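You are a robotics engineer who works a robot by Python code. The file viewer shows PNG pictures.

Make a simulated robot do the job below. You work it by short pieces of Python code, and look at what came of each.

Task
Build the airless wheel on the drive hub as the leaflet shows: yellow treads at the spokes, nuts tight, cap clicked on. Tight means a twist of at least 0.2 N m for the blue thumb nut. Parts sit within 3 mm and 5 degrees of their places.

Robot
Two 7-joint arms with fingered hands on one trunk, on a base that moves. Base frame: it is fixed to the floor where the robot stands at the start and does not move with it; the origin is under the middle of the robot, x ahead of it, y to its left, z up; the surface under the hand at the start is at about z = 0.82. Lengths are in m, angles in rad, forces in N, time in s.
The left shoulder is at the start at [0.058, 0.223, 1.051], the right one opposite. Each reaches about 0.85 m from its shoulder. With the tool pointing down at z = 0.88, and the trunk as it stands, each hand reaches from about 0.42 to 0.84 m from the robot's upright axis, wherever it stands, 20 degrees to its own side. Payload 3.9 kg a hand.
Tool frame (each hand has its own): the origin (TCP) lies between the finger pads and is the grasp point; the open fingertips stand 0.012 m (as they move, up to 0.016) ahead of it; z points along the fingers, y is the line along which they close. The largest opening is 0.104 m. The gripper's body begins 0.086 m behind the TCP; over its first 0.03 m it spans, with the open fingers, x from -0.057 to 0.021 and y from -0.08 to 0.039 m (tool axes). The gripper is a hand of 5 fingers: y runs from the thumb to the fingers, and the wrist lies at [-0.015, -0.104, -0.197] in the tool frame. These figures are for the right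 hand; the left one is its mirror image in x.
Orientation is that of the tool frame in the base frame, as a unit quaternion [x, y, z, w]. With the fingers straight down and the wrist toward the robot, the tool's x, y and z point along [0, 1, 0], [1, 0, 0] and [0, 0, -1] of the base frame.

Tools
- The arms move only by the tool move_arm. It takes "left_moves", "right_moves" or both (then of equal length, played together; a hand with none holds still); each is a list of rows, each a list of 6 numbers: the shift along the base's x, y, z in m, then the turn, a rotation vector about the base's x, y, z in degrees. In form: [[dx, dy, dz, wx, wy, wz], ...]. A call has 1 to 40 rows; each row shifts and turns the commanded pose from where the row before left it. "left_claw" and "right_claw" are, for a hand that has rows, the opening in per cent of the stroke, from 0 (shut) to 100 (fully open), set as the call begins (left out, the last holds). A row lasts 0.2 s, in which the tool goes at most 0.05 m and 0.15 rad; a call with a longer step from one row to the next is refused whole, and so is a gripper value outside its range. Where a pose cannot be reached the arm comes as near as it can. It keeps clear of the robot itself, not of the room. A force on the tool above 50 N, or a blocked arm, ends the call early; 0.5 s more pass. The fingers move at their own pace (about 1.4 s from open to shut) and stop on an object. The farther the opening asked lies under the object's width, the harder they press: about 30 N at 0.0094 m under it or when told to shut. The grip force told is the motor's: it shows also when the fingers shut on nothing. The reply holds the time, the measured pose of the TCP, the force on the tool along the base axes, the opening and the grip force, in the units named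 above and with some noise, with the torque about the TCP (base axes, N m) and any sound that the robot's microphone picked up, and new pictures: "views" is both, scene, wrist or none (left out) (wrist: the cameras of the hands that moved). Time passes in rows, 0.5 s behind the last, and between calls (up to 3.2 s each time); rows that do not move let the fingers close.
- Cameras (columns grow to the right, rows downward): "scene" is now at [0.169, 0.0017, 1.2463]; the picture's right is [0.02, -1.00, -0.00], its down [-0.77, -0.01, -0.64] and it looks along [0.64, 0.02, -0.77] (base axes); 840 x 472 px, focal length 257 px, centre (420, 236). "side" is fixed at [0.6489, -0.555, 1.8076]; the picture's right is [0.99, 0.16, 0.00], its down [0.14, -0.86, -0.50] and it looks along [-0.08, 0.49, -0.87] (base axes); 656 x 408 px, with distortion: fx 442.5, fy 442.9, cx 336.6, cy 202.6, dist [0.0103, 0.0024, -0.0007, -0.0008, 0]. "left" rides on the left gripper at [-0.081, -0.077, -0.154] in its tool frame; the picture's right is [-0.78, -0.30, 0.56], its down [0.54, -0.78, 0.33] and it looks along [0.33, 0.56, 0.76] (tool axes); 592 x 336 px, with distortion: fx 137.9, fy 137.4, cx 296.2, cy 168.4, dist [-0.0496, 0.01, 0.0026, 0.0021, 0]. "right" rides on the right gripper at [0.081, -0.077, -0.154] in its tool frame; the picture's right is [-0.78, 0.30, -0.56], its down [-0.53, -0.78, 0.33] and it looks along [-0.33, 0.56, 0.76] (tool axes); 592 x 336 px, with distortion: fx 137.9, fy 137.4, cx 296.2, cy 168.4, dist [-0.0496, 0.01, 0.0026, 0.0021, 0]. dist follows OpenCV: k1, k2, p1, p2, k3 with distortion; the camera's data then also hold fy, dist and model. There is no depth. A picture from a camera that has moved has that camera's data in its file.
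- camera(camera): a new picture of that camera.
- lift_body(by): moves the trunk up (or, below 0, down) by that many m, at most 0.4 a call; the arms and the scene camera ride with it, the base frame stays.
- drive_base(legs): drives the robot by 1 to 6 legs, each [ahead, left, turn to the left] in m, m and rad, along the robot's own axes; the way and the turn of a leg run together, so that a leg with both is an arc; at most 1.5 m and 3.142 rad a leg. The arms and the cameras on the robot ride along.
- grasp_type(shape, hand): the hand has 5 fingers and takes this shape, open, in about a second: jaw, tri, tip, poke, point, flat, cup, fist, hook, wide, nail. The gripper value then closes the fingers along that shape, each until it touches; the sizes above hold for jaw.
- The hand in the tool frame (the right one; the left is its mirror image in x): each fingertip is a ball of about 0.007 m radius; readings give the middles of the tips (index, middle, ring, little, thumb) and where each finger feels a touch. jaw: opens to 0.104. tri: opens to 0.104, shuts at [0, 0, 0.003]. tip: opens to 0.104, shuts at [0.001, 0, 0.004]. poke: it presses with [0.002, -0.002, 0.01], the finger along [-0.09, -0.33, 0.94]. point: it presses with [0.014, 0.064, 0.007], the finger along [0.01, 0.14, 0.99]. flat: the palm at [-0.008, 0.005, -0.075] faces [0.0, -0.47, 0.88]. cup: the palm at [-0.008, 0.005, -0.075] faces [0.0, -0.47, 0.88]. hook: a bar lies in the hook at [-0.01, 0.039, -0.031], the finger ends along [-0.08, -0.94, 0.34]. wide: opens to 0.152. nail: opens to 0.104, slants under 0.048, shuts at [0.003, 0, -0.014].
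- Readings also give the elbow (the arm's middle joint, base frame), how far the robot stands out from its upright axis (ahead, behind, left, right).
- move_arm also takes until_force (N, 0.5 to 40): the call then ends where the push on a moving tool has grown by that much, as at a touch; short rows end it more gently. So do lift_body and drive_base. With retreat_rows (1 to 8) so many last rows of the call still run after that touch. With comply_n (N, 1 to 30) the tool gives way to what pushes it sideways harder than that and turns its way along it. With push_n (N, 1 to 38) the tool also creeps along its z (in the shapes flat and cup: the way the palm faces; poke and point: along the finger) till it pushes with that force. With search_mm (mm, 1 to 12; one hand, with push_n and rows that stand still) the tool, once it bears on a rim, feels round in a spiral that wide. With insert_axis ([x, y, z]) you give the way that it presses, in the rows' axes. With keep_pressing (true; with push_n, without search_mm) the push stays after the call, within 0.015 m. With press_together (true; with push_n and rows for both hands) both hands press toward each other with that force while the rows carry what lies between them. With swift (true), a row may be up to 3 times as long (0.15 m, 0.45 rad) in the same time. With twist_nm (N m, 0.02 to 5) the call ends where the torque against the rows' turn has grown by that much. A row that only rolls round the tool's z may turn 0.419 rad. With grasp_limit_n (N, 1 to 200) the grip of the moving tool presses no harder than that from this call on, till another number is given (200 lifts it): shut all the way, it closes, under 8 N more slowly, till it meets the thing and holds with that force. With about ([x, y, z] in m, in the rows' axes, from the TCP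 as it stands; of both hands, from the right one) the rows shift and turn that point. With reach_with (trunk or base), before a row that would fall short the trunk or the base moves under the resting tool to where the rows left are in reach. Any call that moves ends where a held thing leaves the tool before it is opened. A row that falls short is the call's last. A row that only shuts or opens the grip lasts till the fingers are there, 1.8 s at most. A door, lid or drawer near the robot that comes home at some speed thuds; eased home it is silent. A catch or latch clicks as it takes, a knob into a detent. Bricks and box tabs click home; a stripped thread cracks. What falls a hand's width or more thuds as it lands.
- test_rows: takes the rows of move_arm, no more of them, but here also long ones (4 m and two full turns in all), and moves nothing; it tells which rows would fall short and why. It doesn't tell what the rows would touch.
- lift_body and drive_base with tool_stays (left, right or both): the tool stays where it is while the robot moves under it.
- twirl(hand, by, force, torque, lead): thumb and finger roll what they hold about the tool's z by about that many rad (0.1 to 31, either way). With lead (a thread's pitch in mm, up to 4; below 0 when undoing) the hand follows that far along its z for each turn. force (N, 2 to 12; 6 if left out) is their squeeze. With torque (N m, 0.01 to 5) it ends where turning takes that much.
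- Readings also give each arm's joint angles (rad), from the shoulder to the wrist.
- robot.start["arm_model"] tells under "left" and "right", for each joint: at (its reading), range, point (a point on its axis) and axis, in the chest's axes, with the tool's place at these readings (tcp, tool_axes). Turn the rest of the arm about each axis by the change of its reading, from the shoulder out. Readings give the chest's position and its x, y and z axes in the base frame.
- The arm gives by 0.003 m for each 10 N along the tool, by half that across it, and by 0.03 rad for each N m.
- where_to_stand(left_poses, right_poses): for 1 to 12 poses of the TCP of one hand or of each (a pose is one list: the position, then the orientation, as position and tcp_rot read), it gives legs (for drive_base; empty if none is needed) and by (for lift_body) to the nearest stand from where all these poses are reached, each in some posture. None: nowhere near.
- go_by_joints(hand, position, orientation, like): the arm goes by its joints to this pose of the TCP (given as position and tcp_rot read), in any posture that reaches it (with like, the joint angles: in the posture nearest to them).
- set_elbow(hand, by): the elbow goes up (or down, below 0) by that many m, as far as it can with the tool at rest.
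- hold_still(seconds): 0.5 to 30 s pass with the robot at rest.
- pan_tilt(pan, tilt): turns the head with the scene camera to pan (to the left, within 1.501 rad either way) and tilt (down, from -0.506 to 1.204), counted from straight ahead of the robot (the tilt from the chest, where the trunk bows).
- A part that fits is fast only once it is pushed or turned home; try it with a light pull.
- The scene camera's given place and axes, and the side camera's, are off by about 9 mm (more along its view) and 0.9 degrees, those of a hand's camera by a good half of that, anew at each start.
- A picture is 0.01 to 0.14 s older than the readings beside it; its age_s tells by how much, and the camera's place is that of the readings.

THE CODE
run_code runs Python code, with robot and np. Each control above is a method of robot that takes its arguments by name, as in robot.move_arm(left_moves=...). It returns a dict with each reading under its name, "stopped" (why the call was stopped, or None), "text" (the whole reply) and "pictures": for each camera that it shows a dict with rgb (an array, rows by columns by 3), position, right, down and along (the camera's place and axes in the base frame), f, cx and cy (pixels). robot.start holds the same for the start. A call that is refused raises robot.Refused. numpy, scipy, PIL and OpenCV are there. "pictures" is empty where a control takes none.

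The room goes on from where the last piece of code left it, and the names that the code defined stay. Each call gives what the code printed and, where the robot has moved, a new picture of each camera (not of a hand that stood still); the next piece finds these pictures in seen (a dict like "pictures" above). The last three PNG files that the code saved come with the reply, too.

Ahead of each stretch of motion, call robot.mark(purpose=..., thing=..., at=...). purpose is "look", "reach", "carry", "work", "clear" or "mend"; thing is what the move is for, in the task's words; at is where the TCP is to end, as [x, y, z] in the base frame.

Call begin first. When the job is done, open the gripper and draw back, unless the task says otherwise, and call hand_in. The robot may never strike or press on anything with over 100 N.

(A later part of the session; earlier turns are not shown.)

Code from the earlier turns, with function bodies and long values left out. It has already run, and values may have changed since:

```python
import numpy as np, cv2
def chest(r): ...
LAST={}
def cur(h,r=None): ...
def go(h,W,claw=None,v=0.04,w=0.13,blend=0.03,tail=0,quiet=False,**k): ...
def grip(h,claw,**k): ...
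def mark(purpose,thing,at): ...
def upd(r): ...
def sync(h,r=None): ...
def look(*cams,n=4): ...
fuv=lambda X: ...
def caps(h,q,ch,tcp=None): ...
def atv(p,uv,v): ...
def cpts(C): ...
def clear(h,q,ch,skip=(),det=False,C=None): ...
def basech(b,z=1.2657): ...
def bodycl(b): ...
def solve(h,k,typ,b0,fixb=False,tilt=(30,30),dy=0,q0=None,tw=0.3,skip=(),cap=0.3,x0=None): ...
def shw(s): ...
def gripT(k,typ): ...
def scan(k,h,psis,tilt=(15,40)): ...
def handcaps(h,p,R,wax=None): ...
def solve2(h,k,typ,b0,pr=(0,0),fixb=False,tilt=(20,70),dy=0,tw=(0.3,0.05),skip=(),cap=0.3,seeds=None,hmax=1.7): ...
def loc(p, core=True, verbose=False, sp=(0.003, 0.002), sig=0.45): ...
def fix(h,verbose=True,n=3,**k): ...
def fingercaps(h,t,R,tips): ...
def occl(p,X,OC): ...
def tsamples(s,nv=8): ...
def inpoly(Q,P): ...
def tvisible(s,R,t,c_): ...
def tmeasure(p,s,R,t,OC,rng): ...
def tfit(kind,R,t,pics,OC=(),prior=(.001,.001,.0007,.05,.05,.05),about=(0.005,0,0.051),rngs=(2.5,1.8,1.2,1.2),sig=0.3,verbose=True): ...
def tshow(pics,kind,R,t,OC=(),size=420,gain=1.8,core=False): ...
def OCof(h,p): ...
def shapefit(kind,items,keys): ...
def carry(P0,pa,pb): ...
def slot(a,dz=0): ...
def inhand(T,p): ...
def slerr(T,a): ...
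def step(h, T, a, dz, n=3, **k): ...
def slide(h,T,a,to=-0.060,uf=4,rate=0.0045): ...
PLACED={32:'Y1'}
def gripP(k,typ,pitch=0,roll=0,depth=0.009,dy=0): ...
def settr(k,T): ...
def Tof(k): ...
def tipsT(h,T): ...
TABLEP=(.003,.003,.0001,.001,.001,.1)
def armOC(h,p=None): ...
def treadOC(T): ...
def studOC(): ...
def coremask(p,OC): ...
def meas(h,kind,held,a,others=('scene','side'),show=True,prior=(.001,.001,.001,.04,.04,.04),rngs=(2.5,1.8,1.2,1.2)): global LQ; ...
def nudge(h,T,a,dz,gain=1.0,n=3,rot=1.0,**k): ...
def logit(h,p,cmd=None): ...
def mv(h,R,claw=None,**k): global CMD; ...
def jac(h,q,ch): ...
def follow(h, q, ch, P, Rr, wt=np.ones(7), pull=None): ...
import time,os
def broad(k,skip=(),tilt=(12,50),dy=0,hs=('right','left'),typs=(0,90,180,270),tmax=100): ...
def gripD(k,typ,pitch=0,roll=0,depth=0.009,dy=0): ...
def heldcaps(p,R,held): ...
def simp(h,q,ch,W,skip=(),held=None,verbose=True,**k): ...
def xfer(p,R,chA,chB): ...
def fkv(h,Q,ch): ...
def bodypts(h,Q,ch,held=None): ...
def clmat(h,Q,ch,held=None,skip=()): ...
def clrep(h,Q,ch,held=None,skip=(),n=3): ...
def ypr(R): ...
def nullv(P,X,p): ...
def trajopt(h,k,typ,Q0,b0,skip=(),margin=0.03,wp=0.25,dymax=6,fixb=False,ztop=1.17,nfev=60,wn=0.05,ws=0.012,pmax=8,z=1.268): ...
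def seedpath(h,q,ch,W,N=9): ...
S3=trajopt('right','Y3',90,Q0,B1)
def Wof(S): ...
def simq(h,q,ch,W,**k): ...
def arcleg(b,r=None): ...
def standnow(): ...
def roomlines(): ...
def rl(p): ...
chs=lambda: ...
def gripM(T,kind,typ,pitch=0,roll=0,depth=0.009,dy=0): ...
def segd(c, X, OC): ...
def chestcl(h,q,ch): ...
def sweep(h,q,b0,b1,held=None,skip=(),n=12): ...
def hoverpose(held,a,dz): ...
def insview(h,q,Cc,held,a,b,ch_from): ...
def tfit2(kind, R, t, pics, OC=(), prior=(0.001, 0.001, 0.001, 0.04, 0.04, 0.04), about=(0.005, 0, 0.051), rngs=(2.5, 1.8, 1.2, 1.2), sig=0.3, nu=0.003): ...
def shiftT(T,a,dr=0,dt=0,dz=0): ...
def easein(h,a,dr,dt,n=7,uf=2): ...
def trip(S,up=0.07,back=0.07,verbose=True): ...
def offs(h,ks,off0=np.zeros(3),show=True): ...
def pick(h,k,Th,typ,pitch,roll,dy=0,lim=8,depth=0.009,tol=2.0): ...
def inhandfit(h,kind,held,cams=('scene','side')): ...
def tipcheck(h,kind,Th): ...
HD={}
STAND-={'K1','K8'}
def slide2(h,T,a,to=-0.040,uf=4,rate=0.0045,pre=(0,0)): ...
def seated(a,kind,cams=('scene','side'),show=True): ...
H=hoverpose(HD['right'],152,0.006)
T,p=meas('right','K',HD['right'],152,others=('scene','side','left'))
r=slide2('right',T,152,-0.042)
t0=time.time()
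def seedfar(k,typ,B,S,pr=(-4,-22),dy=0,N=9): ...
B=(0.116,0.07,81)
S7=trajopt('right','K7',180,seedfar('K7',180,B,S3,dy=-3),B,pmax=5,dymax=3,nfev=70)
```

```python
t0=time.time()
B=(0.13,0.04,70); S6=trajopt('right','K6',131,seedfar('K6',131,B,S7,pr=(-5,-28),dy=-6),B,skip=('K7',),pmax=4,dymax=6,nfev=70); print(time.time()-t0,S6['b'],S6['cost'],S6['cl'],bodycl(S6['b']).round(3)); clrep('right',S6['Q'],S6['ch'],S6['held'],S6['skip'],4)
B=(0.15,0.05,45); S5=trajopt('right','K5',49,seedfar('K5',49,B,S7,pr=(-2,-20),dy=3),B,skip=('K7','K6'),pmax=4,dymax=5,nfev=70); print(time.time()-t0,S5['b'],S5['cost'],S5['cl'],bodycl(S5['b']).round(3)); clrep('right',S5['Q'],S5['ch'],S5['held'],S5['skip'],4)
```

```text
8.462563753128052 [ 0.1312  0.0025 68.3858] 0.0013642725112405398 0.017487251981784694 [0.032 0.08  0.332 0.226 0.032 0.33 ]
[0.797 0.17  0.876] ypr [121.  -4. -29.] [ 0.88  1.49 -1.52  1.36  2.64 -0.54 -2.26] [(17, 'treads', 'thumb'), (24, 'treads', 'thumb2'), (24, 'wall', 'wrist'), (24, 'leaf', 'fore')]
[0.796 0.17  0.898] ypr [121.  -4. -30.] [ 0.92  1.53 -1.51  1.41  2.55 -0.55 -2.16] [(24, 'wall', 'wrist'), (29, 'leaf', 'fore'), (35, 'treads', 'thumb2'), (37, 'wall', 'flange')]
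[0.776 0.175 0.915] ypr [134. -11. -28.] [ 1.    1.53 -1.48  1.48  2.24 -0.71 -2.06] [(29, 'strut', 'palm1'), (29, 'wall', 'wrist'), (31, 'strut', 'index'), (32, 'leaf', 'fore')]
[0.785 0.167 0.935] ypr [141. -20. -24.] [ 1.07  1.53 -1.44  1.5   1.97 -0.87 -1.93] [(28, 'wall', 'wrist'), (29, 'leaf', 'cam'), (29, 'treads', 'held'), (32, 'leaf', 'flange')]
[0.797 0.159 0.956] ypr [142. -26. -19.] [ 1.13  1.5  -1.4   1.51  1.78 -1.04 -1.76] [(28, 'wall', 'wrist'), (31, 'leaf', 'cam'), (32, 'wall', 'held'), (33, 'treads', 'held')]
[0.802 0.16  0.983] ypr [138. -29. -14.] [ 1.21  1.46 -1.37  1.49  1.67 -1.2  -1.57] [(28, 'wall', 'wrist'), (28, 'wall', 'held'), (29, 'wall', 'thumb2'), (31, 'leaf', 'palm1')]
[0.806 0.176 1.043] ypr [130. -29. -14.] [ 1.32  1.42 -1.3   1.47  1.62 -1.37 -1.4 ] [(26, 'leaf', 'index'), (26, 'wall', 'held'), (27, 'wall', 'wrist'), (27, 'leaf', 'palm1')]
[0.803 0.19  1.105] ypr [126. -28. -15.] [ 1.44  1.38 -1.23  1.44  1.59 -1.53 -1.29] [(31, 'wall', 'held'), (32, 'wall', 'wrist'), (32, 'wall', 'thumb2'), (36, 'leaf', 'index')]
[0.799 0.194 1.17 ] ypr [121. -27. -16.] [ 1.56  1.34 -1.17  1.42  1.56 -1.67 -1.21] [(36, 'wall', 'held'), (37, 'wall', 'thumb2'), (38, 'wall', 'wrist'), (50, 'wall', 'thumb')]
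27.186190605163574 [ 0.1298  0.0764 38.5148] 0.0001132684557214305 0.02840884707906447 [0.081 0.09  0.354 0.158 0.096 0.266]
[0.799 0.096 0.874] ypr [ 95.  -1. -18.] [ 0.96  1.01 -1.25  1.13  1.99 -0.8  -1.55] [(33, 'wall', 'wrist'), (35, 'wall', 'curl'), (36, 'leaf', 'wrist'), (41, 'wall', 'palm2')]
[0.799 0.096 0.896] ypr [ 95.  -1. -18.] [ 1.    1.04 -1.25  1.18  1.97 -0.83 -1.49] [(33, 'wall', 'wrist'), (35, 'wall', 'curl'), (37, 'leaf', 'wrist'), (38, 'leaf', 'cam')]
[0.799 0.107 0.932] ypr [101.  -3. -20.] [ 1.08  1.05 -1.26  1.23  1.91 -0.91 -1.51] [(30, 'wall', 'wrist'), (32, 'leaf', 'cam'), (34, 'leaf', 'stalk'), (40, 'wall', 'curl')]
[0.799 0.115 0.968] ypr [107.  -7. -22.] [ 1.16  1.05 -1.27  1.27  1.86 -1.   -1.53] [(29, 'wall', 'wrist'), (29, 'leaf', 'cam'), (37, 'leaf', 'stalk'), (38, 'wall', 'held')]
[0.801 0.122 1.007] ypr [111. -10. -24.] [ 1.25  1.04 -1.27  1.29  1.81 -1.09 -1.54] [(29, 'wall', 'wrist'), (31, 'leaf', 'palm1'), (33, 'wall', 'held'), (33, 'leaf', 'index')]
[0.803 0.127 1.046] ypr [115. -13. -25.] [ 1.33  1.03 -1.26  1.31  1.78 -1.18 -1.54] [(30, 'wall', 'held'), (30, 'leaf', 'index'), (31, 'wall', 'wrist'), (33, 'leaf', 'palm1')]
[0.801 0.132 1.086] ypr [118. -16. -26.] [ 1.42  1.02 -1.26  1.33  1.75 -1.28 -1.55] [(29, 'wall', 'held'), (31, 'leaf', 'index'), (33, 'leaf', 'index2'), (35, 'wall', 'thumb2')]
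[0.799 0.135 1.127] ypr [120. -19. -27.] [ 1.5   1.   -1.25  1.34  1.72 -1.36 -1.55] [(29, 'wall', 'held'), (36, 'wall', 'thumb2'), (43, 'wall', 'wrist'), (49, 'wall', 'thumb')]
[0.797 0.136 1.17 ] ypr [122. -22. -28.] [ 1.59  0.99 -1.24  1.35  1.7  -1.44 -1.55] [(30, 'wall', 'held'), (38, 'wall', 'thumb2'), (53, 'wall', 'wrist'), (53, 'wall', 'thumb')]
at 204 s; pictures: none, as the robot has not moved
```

```python
fix('right',verbose=False); S5['skip']=('K5',)
Wc,W5,Cw=trip(S5,up=0.04); print(Wc[1][0],ypr(Wc[1][1]),'left',sweep('left',LAST['left_joint angles'],standnow(),S5['b']))
```

```text
out 0.046 [ 1.92  1.15 -1.65  1.69  1.85 -1.3  -1.38] sweep [0.067 0.081] in 0.022
[0.727 0.116 1.18 ] ypr [122. -22. -28.] [ 1.92  1.15 -1.65  1.69  1.85 -1.3  -1.38] [(67, 'leaf', 'index2'), (93, 'leaf', 'index'), (101, 'leaf', 'thumb2')]
[0.759 0.125 1.175] ypr [122. -22. -28.] [ 1.89  1.09 -1.66  1.54  1.86 -1.29 -1.47] [(71, 'leaf', 'index2'), (76, 'wall', 'thumb2'), (83, 'leaf', 'index')]
[0.798 0.136 1.15 ] ypr [121. -21. -28.] [ 1.81  1.01 -1.66  1.35  1.9  -1.26 -1.59] [(37, 'wall', 'thumb2'), (49, 'wall', 'wrist'), (51, 'wall', 'thumb')]
[0.801 0.132 1.094] ypr [118. -17. -26.] [ 1.7   1.03 -1.68  1.33  1.94 -1.15 -1.59] [(34, 'leaf', 'index'), (35, 'wall', 'thumb2'), (36, 'leaf', 'index2')]
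[0.802 0.126 1.037] ypr [114. -12. -25.] [ 1.59  1.05 -1.69  1.31  1.99 -1.02 -1.59] [(30, 'leaf', 'index'), (30, 'leaf', 'palm1'), (31, 'wall', 'wrist')]
[0.8   0.118 0.981] ypr [108.  -8. -23.] [ 1.46  1.06 -1.69  1.28  2.06 -0.9  -1.59] [(30, 'wall', 'wrist'), (32, 'leaf', 'cam'), (38, 'leaf', 'palm1')]
[0.799 0.105 0.926] ypr [100.  -3. -20.] [ 1.33  1.06 -1.68  1.22  2.17 -0.77 -1.59] [(31, 'wall', 'wrist'), (33, 'leaf', 'cam'), (36, 'leaf', 'stalk')]
[0.799 0.096 0.883] ypr [ 95.  -1. -18.] [ 1.22  1.04 -1.66  1.15  2.25 -0.7  -1.63] [(27, 'treads', 'index2'), (29, 'treads', 'index'), (35, 'wall', 'curl')]
[0.799 0.096 0.874] ypr [ 95.  -1. -18.] [ 1.2   1.02 -1.65  1.13  2.27 -0.69 -1.65] [(22, 'treads', 'index'), (25, 'treads', 'index2'), (30, 'treads', 'curl')]
elbow [ 0.5239 -0.3163  1.1987] [ 0.5106 -0.3201  1.1651]
[ 0.4716 -0.2591  1.1774] [103.6016 -22.1765 -28.1932] left [0.154 0.081]
at 204 s; pictures: none, as the robot has not moved
```

```python
Rg=S5['R'][0]; pg=S5['p'][0]
W5=[(fuv([0.775,-0.07,0.985]),Rg),(fuv([0.798,0.03,0.965]),Rg),(pg+[0,0,0.06],Rg),(pg+[0,0,0.022],Rg),(pg,Rg)]
Cw=(fuv([0.69,-0.13,1.0]),Rg); ch0=chest(LAST); t,R=cur('right'); C0=xfer(*Cw,S5['ch'],ch0); print(C0[0],ypr(C0[1]))
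Wc=[(t+[0,0,0.045],R),C0]
Q=simq('right',LAST['right_joint angles'],ch0,[(t,R)]+Wc,v=0.045,w=0.14); clrep('right',Q[::2],ch0); print('sweep',sweep('right',Q[-1],standnow(),S5['b'],S5['held']))
Q2=simq('right',Q[-1],S5['ch'],[Cw]+W5,v=0.03,blend=0.012); clrep('right',Q2,S5['ch'],S5['held'],('K5',))
```

```text
[ 0.3133 -0.4514  0.998 ] [ 76.8075  -0.9773 -17.4288]
[0.314 0.139 0.939] ypr [64.  1. -1.] [ 1.36  0.57 -1.75  1.95  0.9  -0.79  0.62] [(-5, 'wheel', 'thumb2'), (-3, 'wheel', 'index2'), (16, 'wheel', 'curl')]
[0.317 0.122 0.983] ypr [65.  1. -1.] [ 1.45  0.64 -1.73  2.03  1.01 -0.83  0.58] [(39, 'wheel', 'index2'), (39, 'wheel', 'thumb2'), (58, 'wheel', 'curl')]
[0.331 0.039 0.987] ypr [67.  1. -4.] [ 1.49  0.91 -1.78  2.17  1.07 -0.76  0.38] [(34, 'wheel', 'index2'), (48, 'wheel', 'thumb2'), (64, 'wheel', 'index')]
[ 0.346 -0.044  0.989] ypr [69.  1. -7.] [ 1.54  1.19 -1.84  2.23  1.23 -0.69  0.04] [(54, 'wheel', 'index2'), (84, 'wheel', 'index'), (89, 'wheel', 'curl')]
[ 0.361 -0.127  0.991] ypr [ 71.   0. -10.] [ 1.58  1.45 -1.88  2.22  1.49 -0.67 -0.43] [(111, 'wheel', 'index2'), (118, 'wheel', 'index'), (136, 'wheel', 'curl')]
[ 0.376 -0.211  0.994] ypr [ 73.  -0. -12.] [ 1.6   1.66 -1.87  2.12  1.78 -0.74 -0.92] [(166, 'table', 'thumb2'), (166, 'table', 'index2'), (183, 'wheel', 'index')]
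[ 0.39  -0.294  0.996] ypr [ 75.  -0. -15.] [ 1.62  1.79 -1.86  1.96  2.   -0.86 -1.34] [(168, 'table', 'index2'), (173, 'table', 'thumb2'), (192, 'table', 'index')]
[ 0.402 -0.359  0.998] ypr [ 76.  -1. -17.] [ 1.66  1.85 -1.87  1.79  2.12 -0.98 -1.6 ] [(175, 'table', 'index2'), (194, 'table', 'index'), (201, 'table', 'thumb2')]
sweep [0.102 0.081]
[ 0.69 -0.13  1.  ] ypr [ 95.  -1. -18.] [ 1.67  1.85 -1.87  1.75  2.14 -1.   -1.65] [(102, 'treads', 'held'), (109, 'leaf', 'index'), (111, 'leaf', 'index2')]
[ 0.699 -0.124  0.998] ypr [ 95.  -1. -18.] [ 1.67  1.82 -1.88  1.72  2.15 -0.99 -1.65] [(98, 'treads', 'held'), (102, 'leaf', 'index'), (104, 'leaf', 'index2')]
[ 0.717 -0.111  0.995] ypr [ 95.  -1. -18.] [ 1.67  1.74 -1.9   1.66  2.18 -0.98 -1.66] [(84, 'treads', 'held'), (89, 'leaf', 'index'), (91, 'leaf', 'index2')]
[ 0.74  -0.095  0.991] ypr [ 95.  -1. -18.] [ 1.67  1.65 -1.93  1.58  2.22 -0.96 -1.68] [(68, 'treads', 'held'), (79, 'leaf', 'index'), (81, 'leaf', 'index2')]
[ 0.763 -0.079  0.987] ypr [ 95.  -1. -18.] [ 1.67  1.56 -1.95  1.48  2.26 -0.94 -1.7 ] [(57, 'treads', 'held'), (71, 'wall', 'curl'), (72, 'wall', 'wrist')]
[ 0.778 -0.057  0.982] ypr [ 95.  -1. -18.] [ 1.65  1.48 -1.96  1.42  2.3  -0.91 -1.71] [(49, 'treads', 'held'), (56, 'wall', 'curl'), (57, 'wall', 'wrist')]
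[ 0.784 -0.03   0.977] ypr [ 95.  -1. -18.] [ 1.64  1.41 -1.97  1.4   2.31 -0.87 -1.68] [(43, 'treads', 'held'), (49, 'wall', 'curl'), (50, 'wall', 'wrist')]
[ 0.79  -0.003  0.972] ypr [ 95.  -1. -18.] [ 1.62  1.34 -1.97  1.37  2.33 -0.83 -1.66] [(42, 'treads', 'held'), (43, 'wall', 'curl'), (44, 'wall', 'wrist')]
[0.796 0.024 0.966] ypr [ 95.  -1. -18.] [ 1.6   1.27 -1.97  1.34  2.34 -0.8  -1.64] [(37, 'wall', 'curl'), (37, 'wall', 'wrist'), (44, 'wall', 'palm2')]
[0.798 0.049 0.956] ypr [ 95.  -1. -18.] [ 1.58  1.2  -1.98  1.31  2.35 -0.75 -1.62] [(35, 'wall', 'wrist'), (35, 'wall', 'curl'), (42, 'wall', 'palm2')]
[0.799 0.075 0.944] ypr [ 95.  -1. -18.] [ 1.55  1.13 -1.98  1.28  2.37 -0.71 -1.61] [(35, 'wall', 'wrist'), (35, 'wall', 'curl'), (42, 'wall', 'palm2')]
[0.799 0.095 0.927] ypr [ 95.  -1. -18.] [ 1.5   1.07 -1.97  1.24  2.39 -0.67 -1.62] [(35, 'wall', 'wrist'), (35, 'wall', 'curl'), (36, 'leaf', 'cam')]
[0.799 0.096 0.901] ypr [ 95.  -1. -18.] [ 1.42  1.04 -1.95  1.19  2.43 -0.65 -1.68] [(32, 'treads', 'index2'), (35, 'wall', 'curl'), (36, 'wall', 'wrist')]
[0.799 0.096 0.883] ypr [ 95.  -1. -18.] [ 1.37  1.02 -1.93  1.15  2.46 -0.64 -1.73] [(27, 'treads', 'index2'), (29, 'treads', 'index'), (35, 'wall', 'curl')]
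[0.799 0.096 0.874] ypr [ 95.  -1. -18.] [ 1.35  1.01 -1.92  1.13  2.48 -0.63 -1.75] [(22, 'treads', 'index'), (25, 'treads', 'index2'), (30, 'treads', 'curl')]
at 204 s; pictures: none, as the robot has not moved
```

```python
for B in((0.16,0.08,24),(0.15,0.08,28),(0.14,0.08,32)):
    chB=basech(B,1.268); Cw=(fuv([0.69,-0.105,1.0]),Rg); C0=xfer(*Cw,chB,ch0); Wc=[(t+[0,0,0.045],R),C0]
    Q=simq('right',LAST['right_joint angles'],ch0,[(t,R)]+Wc,v=0.045,w=0.14); Q2=simq('right',Q[-1],chB,[Cw]+W5,v=0.03,blend=0.012)
    print(B,C0[0],'sweep',sweep('right',Q[-1],standnow(),B,S5['held']),sweep('left',LAST['left_joint angles'],standnow(),B)); clrep('right',Q2[[0,4,8,-1]],chB,S5['held'],('K5',))
```

```text
(0.16, 0.08, 24) [ 0.3949 -0.3137  0.9976] sweep [0.084 0.079] [0.061 0.079]
[ 0.69  -0.105  1.   ] ypr [ 95.  -1. -18.] [ 1.55  1.46 -1.78  1.75  2.13 -0.91 -1.55] [(84, 'leaf', 'index'), (85, 'treads', 'held'), (86, 'leaf', 'index2')]
[ 0.774 -0.067  0.985] ypr [ 95.  -1. -18.] [ 1.5   1.17 -1.77  1.37  2.25 -0.94 -1.66] [(52, 'treads', 'held'), (60, 'wall', 'curl'), (60, 'wall', 'wrist')]
[0.798 0.045 0.958] ypr [ 95.  -1. -18.] [ 1.46  0.88 -1.78  1.21  2.23 -0.83 -1.56] [(34, 'wall', 'wrist'), (35, 'wall', 'curl'), (42, 'wall', 'palm2')]
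[0.799 0.096 0.874] ypr [ 95.  -1. -18.] [ 1.29  0.68 -1.75  0.99  2.27 -0.74 -1.66] [(22, 'treads', 'index'), (25, 'treads', 'index2'), (30, 'treads', 'curl')]
(0.15, 0.08, 28) [ 0.3804 -0.3482  0.9977] sweep [0.084 0.081] [0.1   0.081]
[ 0.69  -0.105  1.   ] ypr [ 95.  -1. -18.] [ 1.58  1.55 -1.81  1.76  2.14 -0.91 -1.56] [(84, 'leaf', 'index'), (85, 'treads', 'held'), (86, 'leaf', 'index2')]
[ 0.774 -0.067  0.985] ypr [ 95.  -1. -18.] [ 1.53  1.26 -1.81  1.39  2.27 -0.93 -1.68] [(52, 'treads', 'held'), (60, 'wall', 'curl'), (61, 'wall', 'wrist')]
[0.798 0.045 0.958] ypr [ 95.  -1. -18.] [ 1.48  0.97 -1.82  1.23  2.27 -0.81 -1.58] [(35, 'wall', 'wrist'), (35, 'wall', 'curl'), (42, 'wall', 'palm2')]
[0.799 0.096 0.874] ypr [ 95.  -1. -18.] [ 1.3   0.77 -1.78  1.03  2.32 -0.71 -1.68] [(22, 'treads', 'index'), (25, 'treads', 'index2'), (30, 'treads', 'curl')]
(0.14, 0.08, 32) [ 0.3632 -0.3822  0.9978] sweep [0.084 0.082] [0.143 0.082]
[ 0.69  -0.105  1.   ] ypr [ 95.  -1. -18.] [ 1.6   1.65 -1.84  1.76  2.14 -0.93 -1.58] [(84, 'leaf', 'index'), (85, 'treads', 'held'), (86, 'leaf', 'index2')]
[ 0.774 -0.067  0.985] ypr [ 95.  -1. -18.] [ 1.57  1.35 -1.86  1.4   2.29 -0.93 -1.7 ] [(52, 'treads', 'held'), (60, 'wall', 'curl'), (61, 'wall', 'wrist')]
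[0.798 0.045 0.958] ypr [ 95.  -1. -18.] [ 1.51  1.06 -1.87  1.26  2.31 -0.8  -1.6 ] [(35, 'wall', 'wrist'), (35, 'wall', 'curl'), (42, 'wall', 'palm2')]
[0.799 0.096 0.874] ypr [ 95.  -1. -18.] [ 1.31  0.86 -1.82  1.06  2.38 -0.69 -1.71] [(22, 'treads', 'index'), (25, 'treads', 'index2'), (30, 'treads', 'curl')]
at 204 s; pictures: none, as the robot has not moved
```

```python
B5=(0.16,0.08,24); chB=basech(B5,1.268); C0=xfer(*Cw,chB,ch0); Wc=[(t+[0,0,0.045],R),C0]
mark('clear','black tread',C0[0]); go('right',Wc,v=0.045,w=0.14,blend=0.015)
mark('reach','black tread',pg)
r=upd(robot.drive_base(legs=[arcleg(B5)])); print(r['stopped'],r['t'],standnow()); sync('right')
(T4,T3),p=offs('right',['K4','K3'],np.array([-0.003,-0.002,0]))
```

```text
t 206.5 stopped: None
  right [ 0.3923 -0.3201  0.9973] (raw-) [ 1.  -0.8  1.7] yaw 90.9 z [ 0.301 -0.007 -0.954] F [1.3, 0.0, -0.3] M [0.01, -0.02, -0.04] w 0.0509 g 0.1 
    q [1.461, 1.48, -1.688, 1.758, 2.124, -0.915, -1.543] elb [0.069, -0.5235, 1.2597]
    err mm [-2.612  -6.4537 -0.3434] deg [ 0.24 -0.08 -0.43] rows 12
None 208.8 [ 0.1582  0.0823 23.9446]
tfit ['right82'] med 0.14 [ 0.7224 -0.191   0.82  ] yaw -42.24 tilt [-0.  0.] d [-0.1 -0.2 -0. ] [-0.  -0.   0.1]
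K4 off [-3.1 -2.2 -0. ]
tfit ['right70'] med 0.19 [ 0.6485 -0.1699  0.82  ] yaw -11.65 tilt [ 0. -0.] d [ 0.7 -0.4 -0. ] [0.  0.  0.2]
K3 off [-2.3 -2.4 -0. ]
at 209 s; pictures: scene, right, left, side, a.png
```

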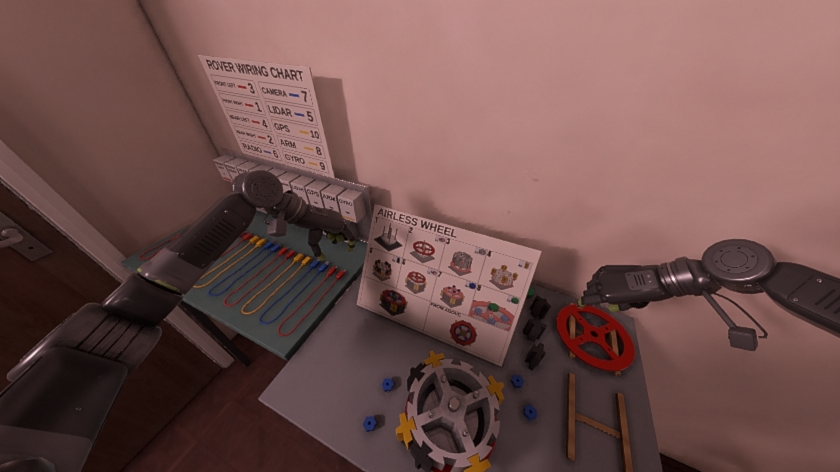

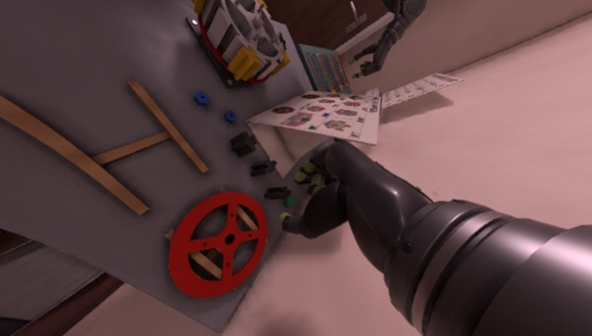

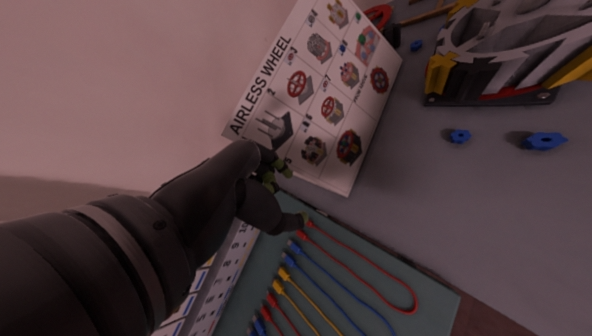

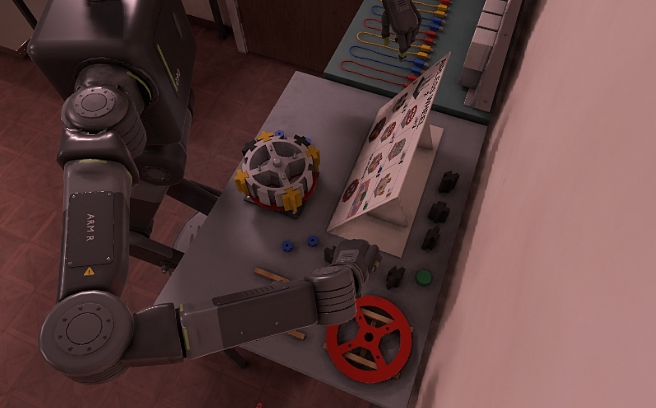

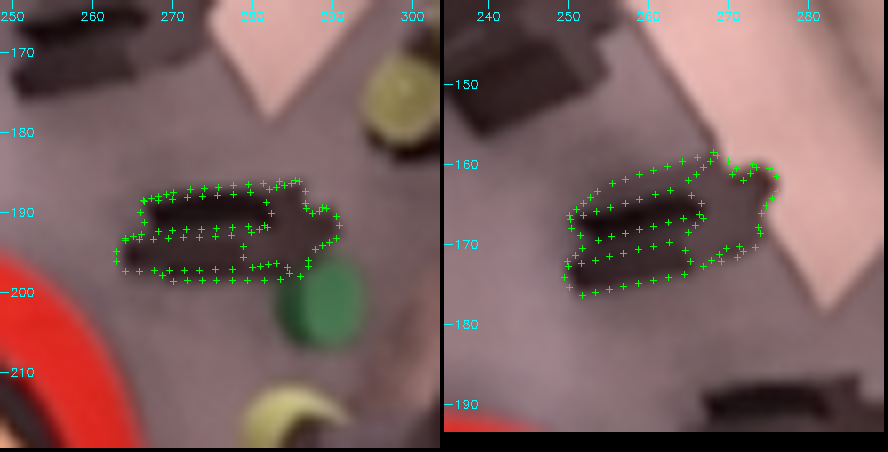

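```python
OFF=np.array([-0.0028,-0.0023,0]); Wi=[(p_+OFF,R) for p_,R in W5]
go('right',Wi[:-1],claw=45,v=0.032,blend=0.012)
clrep('right',[LAST['right_joint angles']],chs(),None,('K5',),4)
(Th,),p=offs('right',['K5'],OFF); print(tipsT('right',Th))
sd=look('side',n=6); Ts=tfit('K',*Tof('K5'),[sd],OCof('right',p)+armOC('right'),prior=TABLEP)
```

```text
t 211.8 stopped: None
  right [ 0.7955 -0.0816  0.897 ] (raw-) [-0.1  0.3  1.3] yaw 95.2 z [ 0.304  0.011 -0.953] F [0.2, 0.2, 0.4] M [0.02, -0.04, -0.01] w 0.0477 g 0.0 
    q [1.293, 0.731, -1.665, 1.086, 2.14, -0.768, -1.553] elb [0.5062, -0.3227, 1.1988]
    err mm [-2.2897  1.4095  0.6853] deg [-0.11 -0.12  0.07] rows 12
[0.796 0.095 0.9  ] ypr [ 95.  -1. -18.] [ 1.29  0.73 -1.66  1.09  2.14 -0.77 -1.55] [(32, 'treads', 'index2'), (36, 'leaf', 'wrist'), (37, 'wall', 'wrist'), (37, 'leaf', 'cam')]
tfit ['right66'] med 0.15 [ 0.8046 -0.0834  0.82  ] yaw 143.87 tilt [-0. -0.] d [-0.4  1.5 -0. ] [ 0.  -0.  -0.4]
K5 off [-3.2 -0.8 -0. ]
[[27.7, -19.6, 72.2], [-12.4, 27.2, 74.9]]
numpy/_core/fromnumeric.py:3860: RuntimeWarning: Mean of empty slice.
  return _methods._mean(a, axis=axis, dtype=dtype,
numpy/_core/_methods.py:144: RuntimeWarning: invalid value encountered in scalar divide
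  ret = ret.dtype.type(ret / rcount)
tfit ['side0'] med nan [ 0.8078 -0.0825  0.82  ] yaw 144.26 tilt [0. 0.] d [0. 0. 0.] [0. 0. 0.]
at 212 s; pictures: scene, right, side, a.png
```

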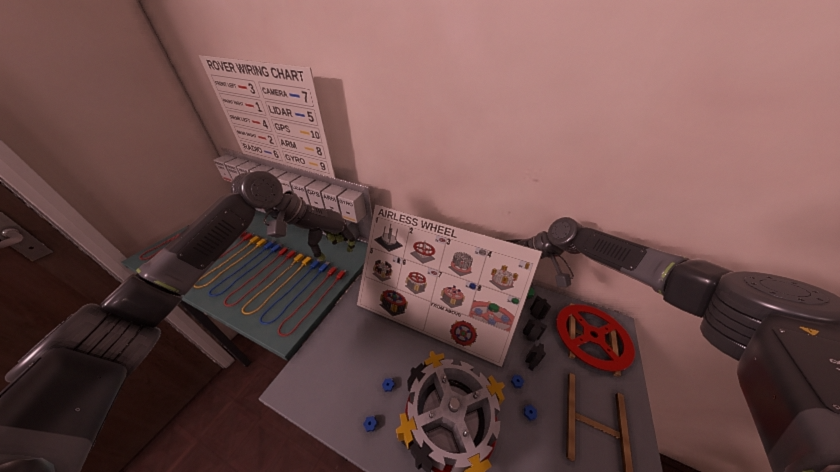

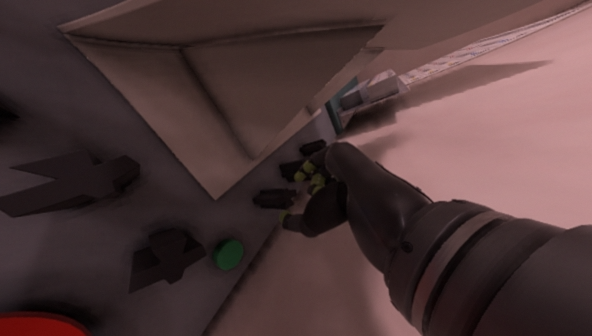

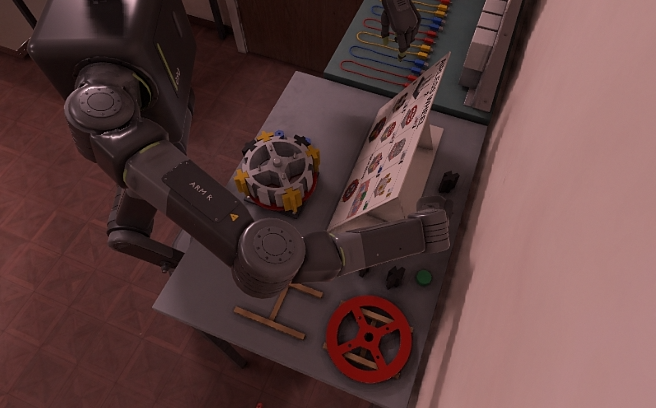

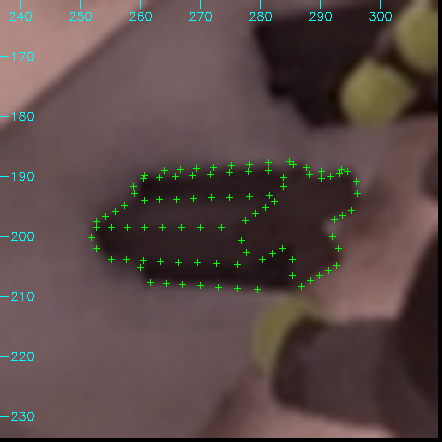

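```python
OFF=np.r_[(Th[1]-Tof('K5')[1])[:2],0]
HELD,T2=pick('right','K5',Th,49,-1,-18,dy=1)
```

```text
t 213.8 stopped: None
  right [ 0.7986 -0.0823  0.8759] (raw-) [ 0.9 -1.   1.1] yaw 95.7 z [ 0.311  0.014 -0.95 ] F [-0.5, 0.1, -0.6] M [0.01, 0.0, 0.03] w 0.0477 g 0.0 
    q [1.239, 0.698, -1.632, 1.019, 2.154, -0.766, -1.621] elb [0.5089, -0.3168, 1.186]
    err mm [ 1.3037 -0.7379  1.5669] deg [ 0.   -0.1  -0.17] rows 5
tfit ['right66'] med 0.15 [ 0.8053 -0.084   0.82  ] yaw 143.88 tilt [-0. -0.] d [ 0.8 -0.6 -0. ] [ 0. -0.  0.]
[[25.9, -20.8, 51.1], [-14.5, 25.7, 53.8]] err [ 0.  -0.1  1.4]
t 215.5 stopped: None
  right [ 0.7985 -0.0824  0.8758] (raw-) [ 0.9 -1.   1.1] yaw 95.7 z [ 0.311  0.014 -0.95 ] F [-1.7, -1.6, 0.6] M [0.0, -0.04, 0.01] w 0.0229 g 4.9 
    q [1.239, 0.698, -1.632, 1.019, 2.154, -0.766, -1.621] elb [0.5089, -0.3168, 1.186]
  * right_mean force [0.04, -0.11, -0.03]
  * right_touch [[0.0009, 0.0121, 0.0037], None, None, None, [0.0009, -0.0151, 0.0019]]
    tips [[-0.0009, 0.0175, 0.0046], [-0.009, -0.0034, -0.0479], [-0.0243, -0.0067, -0.0559], [-0.0362, -0.0081, -0.0627], [-0.0001, -0.018, 0.0038]]
tfit ['right64'] med 0.13 [ 0.8052 -0.0836  0.82  ] yaw 141.58 tilt [-0.41 -0.22] d [-0.4  0.4 -0. ] [ 0.2 -0.4 -2.3]
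[[16.3, -11.3, 51.4], [-7.7, 14.9, 52.6]]
at 216 s; pictures: scene, right, side, a.png
```

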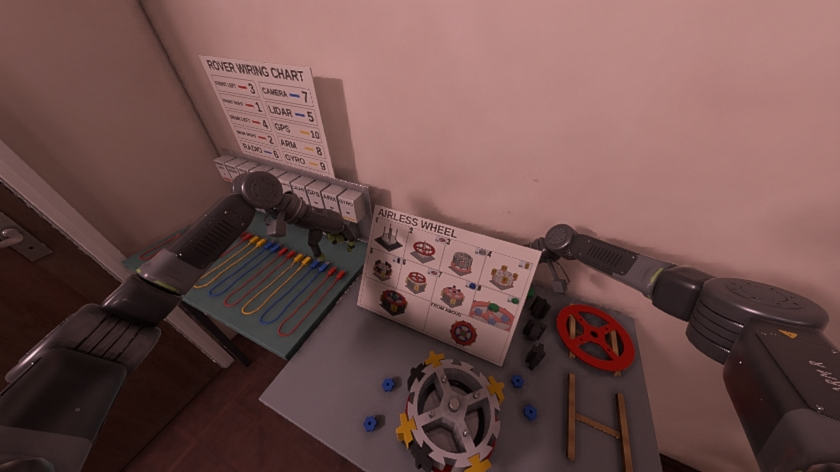

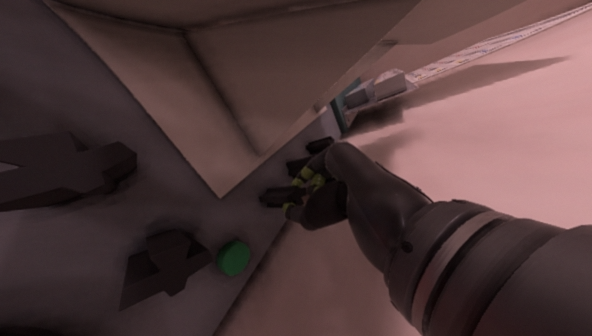

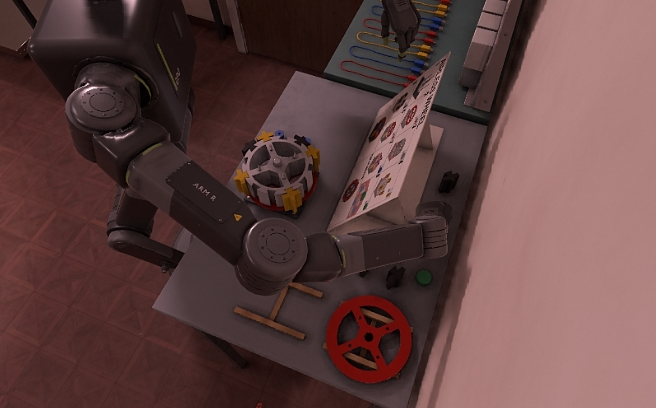

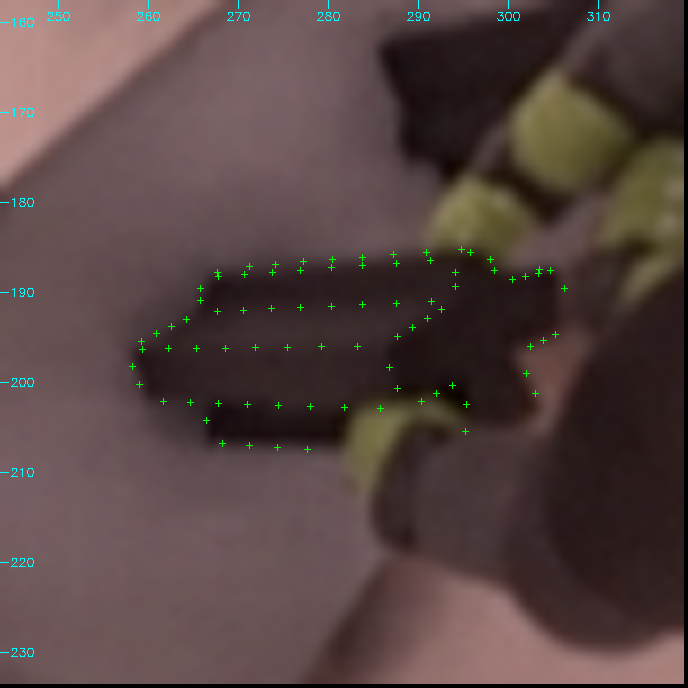

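```python
def armgap(qR,ch,qL=None):
    A_=cpts(caps('right',qR,ch)); B_=cpts(caps('left',LAST['left_joint angles'] if qL is None else qL,ch))
    return round(float((np.linalg.norm(A_[0][:,None]-B_[0][None],axis=2)-A_[1][:,None]-B_[1][None]).min()),3)
t,R=cur('right'); Wx=[(t+[0,0,0.07],R),(fuv([0.795,0.02,0.975])+OFF,R),(fuv([0.765,-0.07,0.99])+OFF,R),(fuv([0.67,-0.10,1.03])+OFF,R)]
Q=simq('right',LAST['right_joint angles'],chest(LAST),[cur('right')]+Wx,v=0.032,blend=0.012); m=clmat('right',Q,chs(),HELD,('K5',))[0].min(); print(m)
for b in((0.0,0.08,24),(-0.02,0.1,24),(0.02,0.1,20),(0.0,0.15,20),(0.03,0.06,15),(-0.04,0.08,28)):
    Qi,d=insview('right',Q[-1],Wx[-1],HELD,92,b,chest(LAST)); print(d,sweep('right',Q[-1],standnow(),b,HELD,('K5',)),armgap(Qi[-1],basech(b,1.268)))
H=hoverpose(HELD,92,0.007); mark('carry','black tread',H[0])
if m>0.016:
    r=go('right',Wx,v=0.032,blend=0.012); STAND.discard('K5'); print(r['right_touch'])
```

```text
0.02291534824314558
{'b': (0.0, 0.08, 24), 'q': array([ 1.4 ,  0.5 , -1.71,  2.18,  0.63, -1.44,  1.06]), 'err': np.float64(0.0), 'scene': np.int64(1), 'side': np.int64(8), 'chest': 0.111, 'cl': np.float64(0.029)} [0.088 0.08 ] 0.187
{'b': (-0.02, 0.1, 24), 'q': array([ 1.4 ,  0.59, -1.7 ,  2.19,  0.63, -1.39,  1.01]), 'err': np.float64(0.0), 'scene': np.int64(1), 'side': np.int64(8), 'chest': 0.119, 'cl': np.float64(0.028)} [0.088 0.08 ] 0.203
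{'b': (0.02, 0.1, 20), 'q': array([ 1.39,  0.46, -1.72,  2.23,  0.62, -1.46,  1.07]), 'err': np.float64(0.0), 'scene': np.int64(0), 'side': np.int64(8), 'chest': 0.092, 'cl': np.float64(0.031)} [0.088 0.08 ] 0.192
{'b': (0.0, 0.15, 20), 'q': array([ 1.38,  0.66, -1.71,  2.32,  0.6 , -1.39,  0.98]), 'err': np.float64(0.0), 'scene': np.int64(3), 'side': np.int64(8), 'chest': 0.094, 'cl': np.float64(0.028)} [0.085 0.08 ] 0.23
{'b': (0.03, 0.06, 15), 'q': array([ 1.4 ,  0.25, -1.71,  2.07,  0.65, -1.44,  1.04]), 'err': np.float64(0.0), 'scene': np.int64(0), 'side': np.int64(8), 'chest': 0.091, 'cl': np.float64(0.031)} [0.088 0.08 ] 0.152
{'b': (-0.04, 0.08, 28), 'q': array([ 1.41,  0.63, -1.69,  2.14,  0.65, -1.37,  1.  ]), 'err': np.float64(0.0), 'scene': np.int64(3), 'side': np.int64(8), 'chest': 0.133, 'cl': np.float64(0.028)} [0.078 0.08 ] 0.211
t 218.7 stopped: None
  right [ 0.6294 -0.246   1.0306] (raw-) [ 0.8 -0.6  0.4] yaw 95.7 z [ 0.312  0.015 -0.95 ] F [-0.9, 0.1, -0.6] M [-0.02, 0.02, 0.01] w 0.0208 g 4.1 
    q [1.499, 1.525, -1.63, 1.859, 2.075, -0.969, -1.447] elb [0.325, -0.4851, 1.2657]
  * right_touch [[0.0008, 0.0124, 0.0043], None, None, None, [0.0005, -0.0148, 0.0027]]
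    err mm [ 0.5964 -1.4123  0.6248] deg [ 0.02 -0.07  0.01] rows 13
[[0.0008, 0.0124, 0.0043], None, None, None, [0.0005, -0.0148, 0.0027]]
at 219 s; pictures: scene, right, side
```

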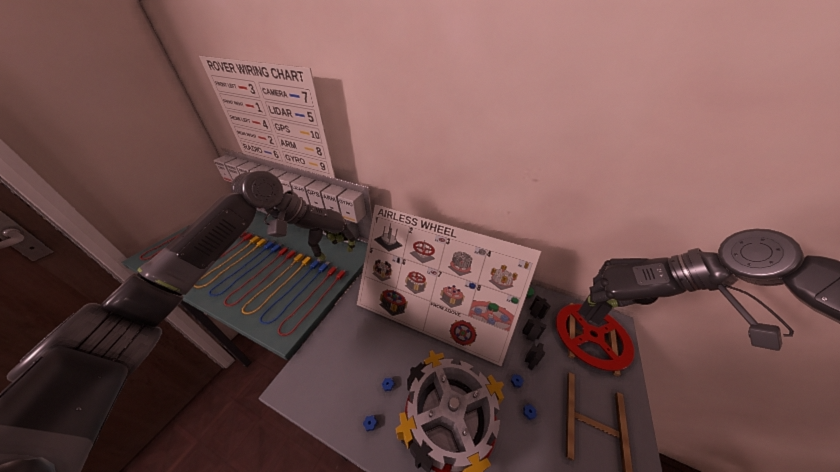

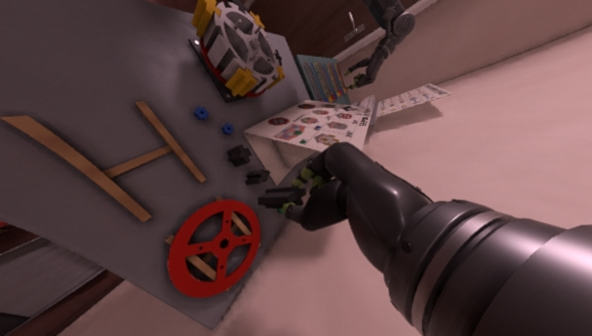

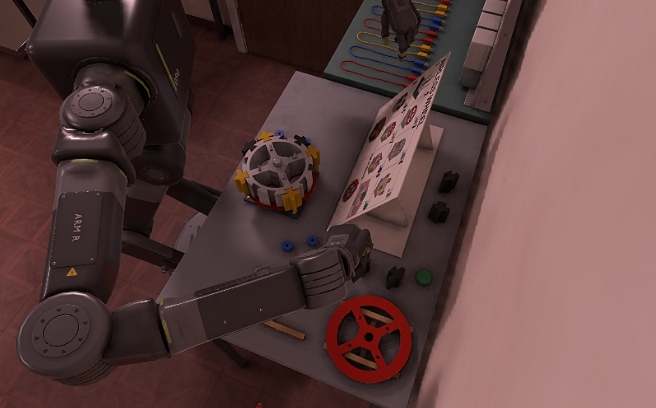

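```python
r=upd(robot.drive_base(legs=[arcleg((0.0,0.06,20))])); print(r['stopped'],r['t'],standnow(),r['right_gripper_width'],r['right_grip_force'])
HELD=inhandfit('right','K',HELD); H=hoverpose(HELD,92,0.006)
W=[(H[0]+[0.0,-0.045,0.05],H[1]),(H[0]+[0,0,0.04],H[1]),H]
Q=simq('right',LAST['right_joint angles'],chest(LAST),[cur('right')]+W,v=0.04,blend=0.012); m=clmat('right',Q[:-3],chest(LAST),HELD)[0].min(); print(m,armgap(Q[-1],chest(LAST)))
if m>0.005:
    mark('carry','black tread',H[0]); go('right',W,v=0.04,blend=0.012)
    T,p=meas('right','K',HELD,92,others=('scene','side','left')); print(tipsT('right',T))
```

```text
None 220.7 [-0.0016  0.0544 20.5068] 0.0207 3.9
loc right ['sFR', 'sNR', 'nC', 'nD', 'p2C', 'p2NR'] edges 247 med 0.34 [0.9 4.4 0.5 0.4 0.4 0.2]
tfit2 ['right73', 'scene59', 'side43'] med 0.17 d [ 0.5 -0.4  0. ] [-2.5  0.2  1.9] shift [ 0.6 -1.  -0.1 -1.6  0.4  0.3]
[[16.0, -9.4, 51.8], [-6.7, 15.3, 54.2]]
0.01852134702279977 0.145
t 224.5 stopped: None
  right [0.4086 0.1168 0.9865] (raw-) [-0.6  0.2  1.2] yaw 44.4 z [ 0.224 -0.212 -0.951] F [0.2, -0.3, 0.2] M [-0.01, -0.02, 0.01] w 0.0219 g 3.6 
    q [1.351, 0.363, -1.669, 2.082, 0.581, -1.47, 1.049] elb [0.3658, -0.2221, 1.1994]
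  * right_touch [[0.0001, 0.0115, 0.0034], None, None, None, [-0.0002, -0.0143, 0.0023]]
    err mm [ 0.2327  0.8024 -1.5891] deg [-0.4   0.44 -0.17] rows 13
loc right ['nA', 'nB'] edges 123 med 0.17 [ 2.3  1.6 -0.5  0.8 -0.4  0.5]
 kept  rad 0.96 tan -1.18 z 5.1 | tilt-rad-axis 0.3 tilt-tan-axis 0.3 yaw -0.1
 hand  rad 1.50 tan -2.52 z 4.2 | tilt-rad-axis -1.5 tilt-tan-axis -0.4 yaw 0.6
 all   rad 1.73 tan -1.37 z 4.5 | tilt-rad-axis -0.8 tilt-tan-axis -0.5 yaw 0.1
   scene rad 1.73 tan -1.37 z 4.5 | t 0
   side rad 2.23 tan -0.91 z 4.5 | t 69
   left rad 0.87 tan -1.43 z 4.5 | t 50
   right rad 1.79 tan -1.47 z 4.5 | t
[[16.2, -10.9, 54.0], [-6.4, 14.4, 53.8]]
at 225 s; pictures: scene, right, left, side, a.png
```

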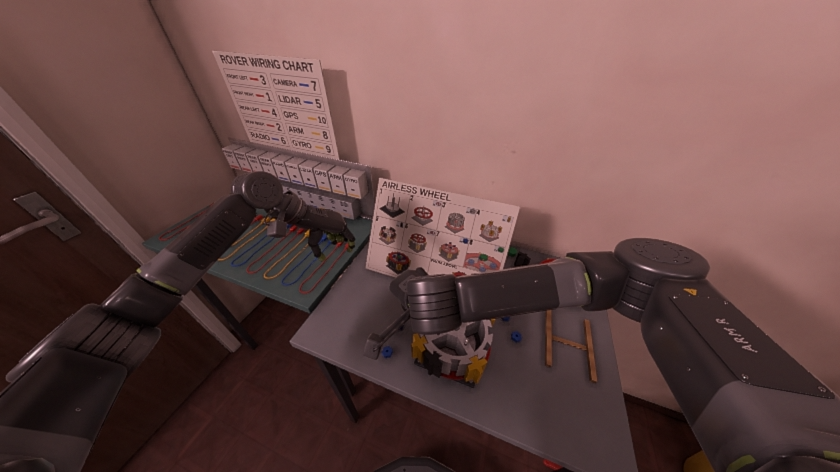

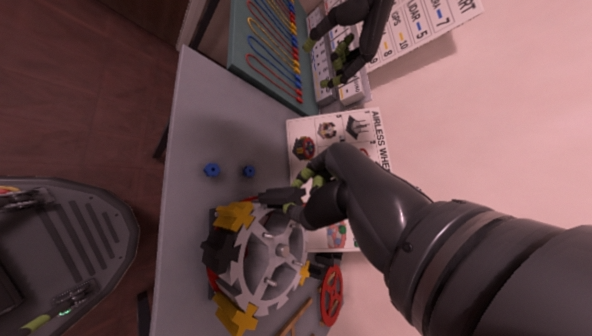

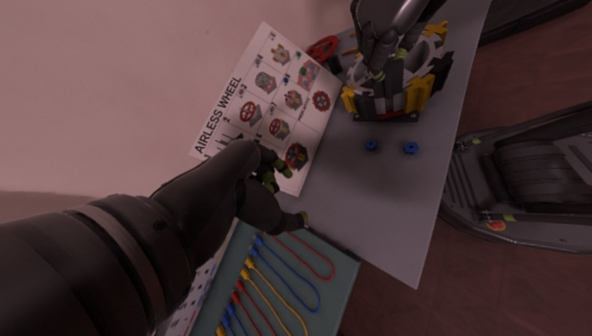

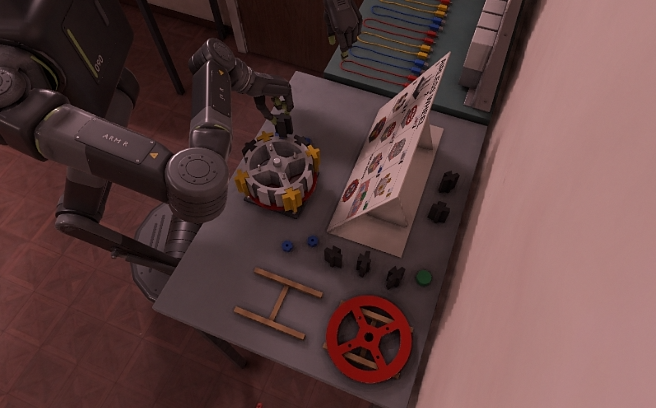

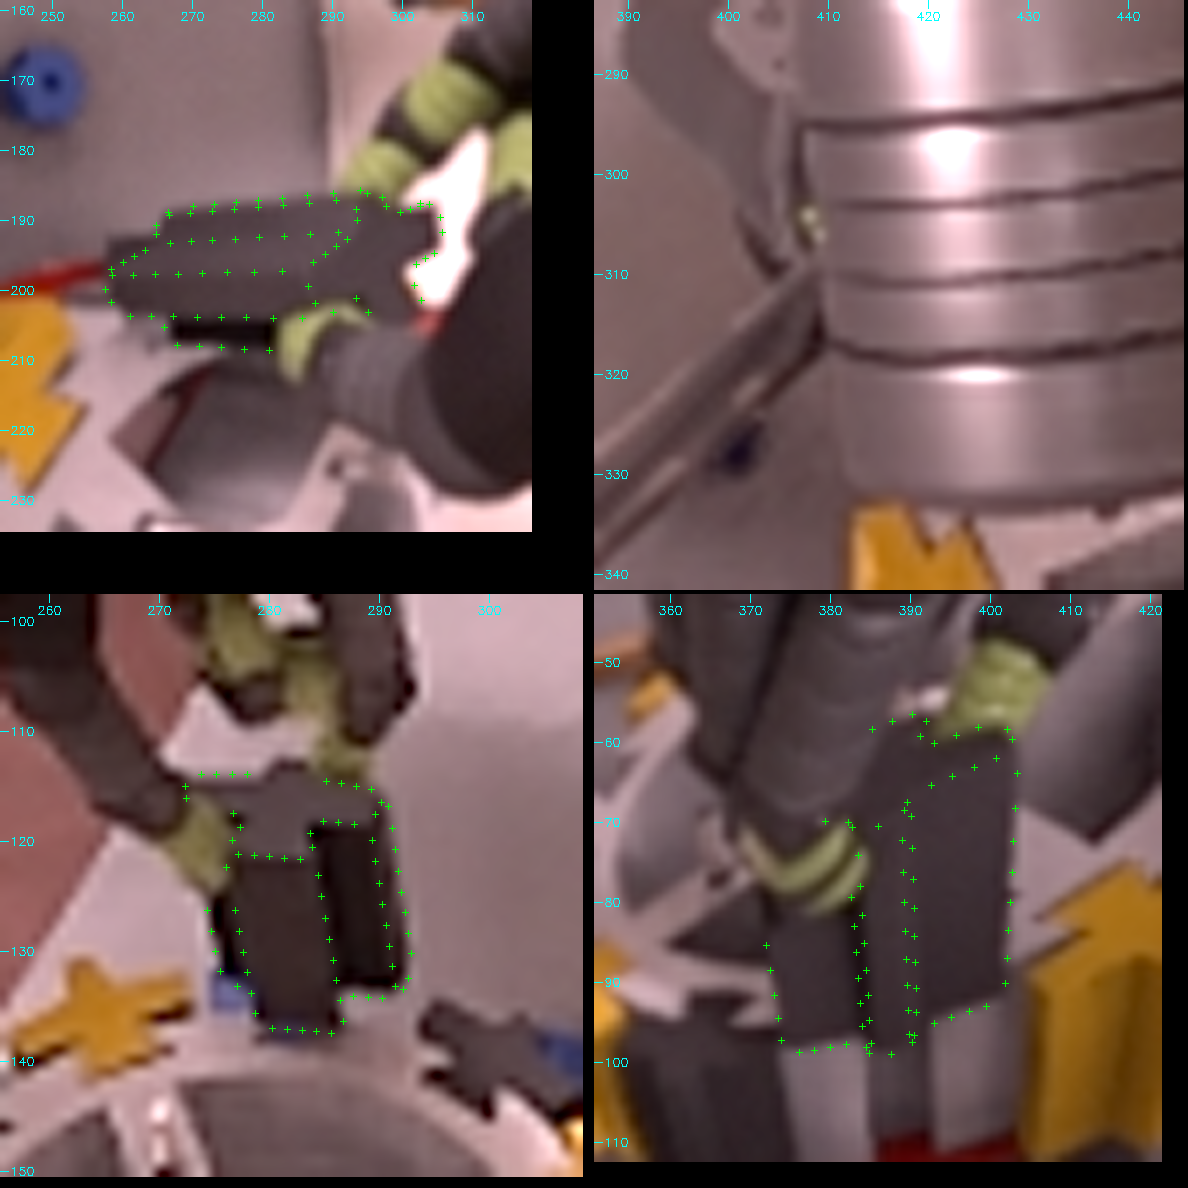

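```python
HELD=inhand(T,p)
nudge('right',shiftT(T,92,-0.3,0.1),92,0.0018,gain=0.75,rot=0)
T,p=meas('right','K',HELD,92,others=('side','left'),show=False); print(tipsT('right',T))
```

```text
t 225.5 stopped: None
  right [0.4069 0.1155 0.9829] (raw-) [ 0.1 -0.7  0.4] yaw 44.5 z [ 0.224 -0.211 -0.951] F [0.5, 0.5, -0.5] M [0.02, 0.02, 0.03] w 0.0219 g 3.7 
    q [1.344, 0.368, -1.672, 2.087, 0.572, -1.47, 1.051] elb [0.3657, -0.2237, 1.196]
  * right_touch [[-0.0004, 0.011, 0.0029], None, None, None, [-0.0005, -0.0152, 0.0023]]
loc right ['nA', 'nB'] edges 122 med 0.19 [ 2.3  1.1 -1.6  1.8 -0.1  0.4]
 kept  rad -0.03 tan -0.11 z 1.6 | tilt-rad-axis -0.8 tilt-tan-axis -0.5 yaw 0.2
 hand  rad 0.07 tan -1.12 z 1.2 | tilt-rad-axis -1.9 tilt-tan-axis -0.7 yaw 1.0
 all   rad -0.33 tan -0.49 z 1.6 | tilt-rad-axis -1.2 tilt-tan-axis -0.3 yaw 0.7
   side rad -0.42 tan -0.21 z 1.6 |  64
   left rad -1.00 tan -0.55 z 1.6 |  54
   right rad -0.11 tan -0.45 z 1.6 | 
[[16.2, -11.1, 54.0], [-6.2, 14.4, 53.9]]
at 225 s; pictures: scene, side
```

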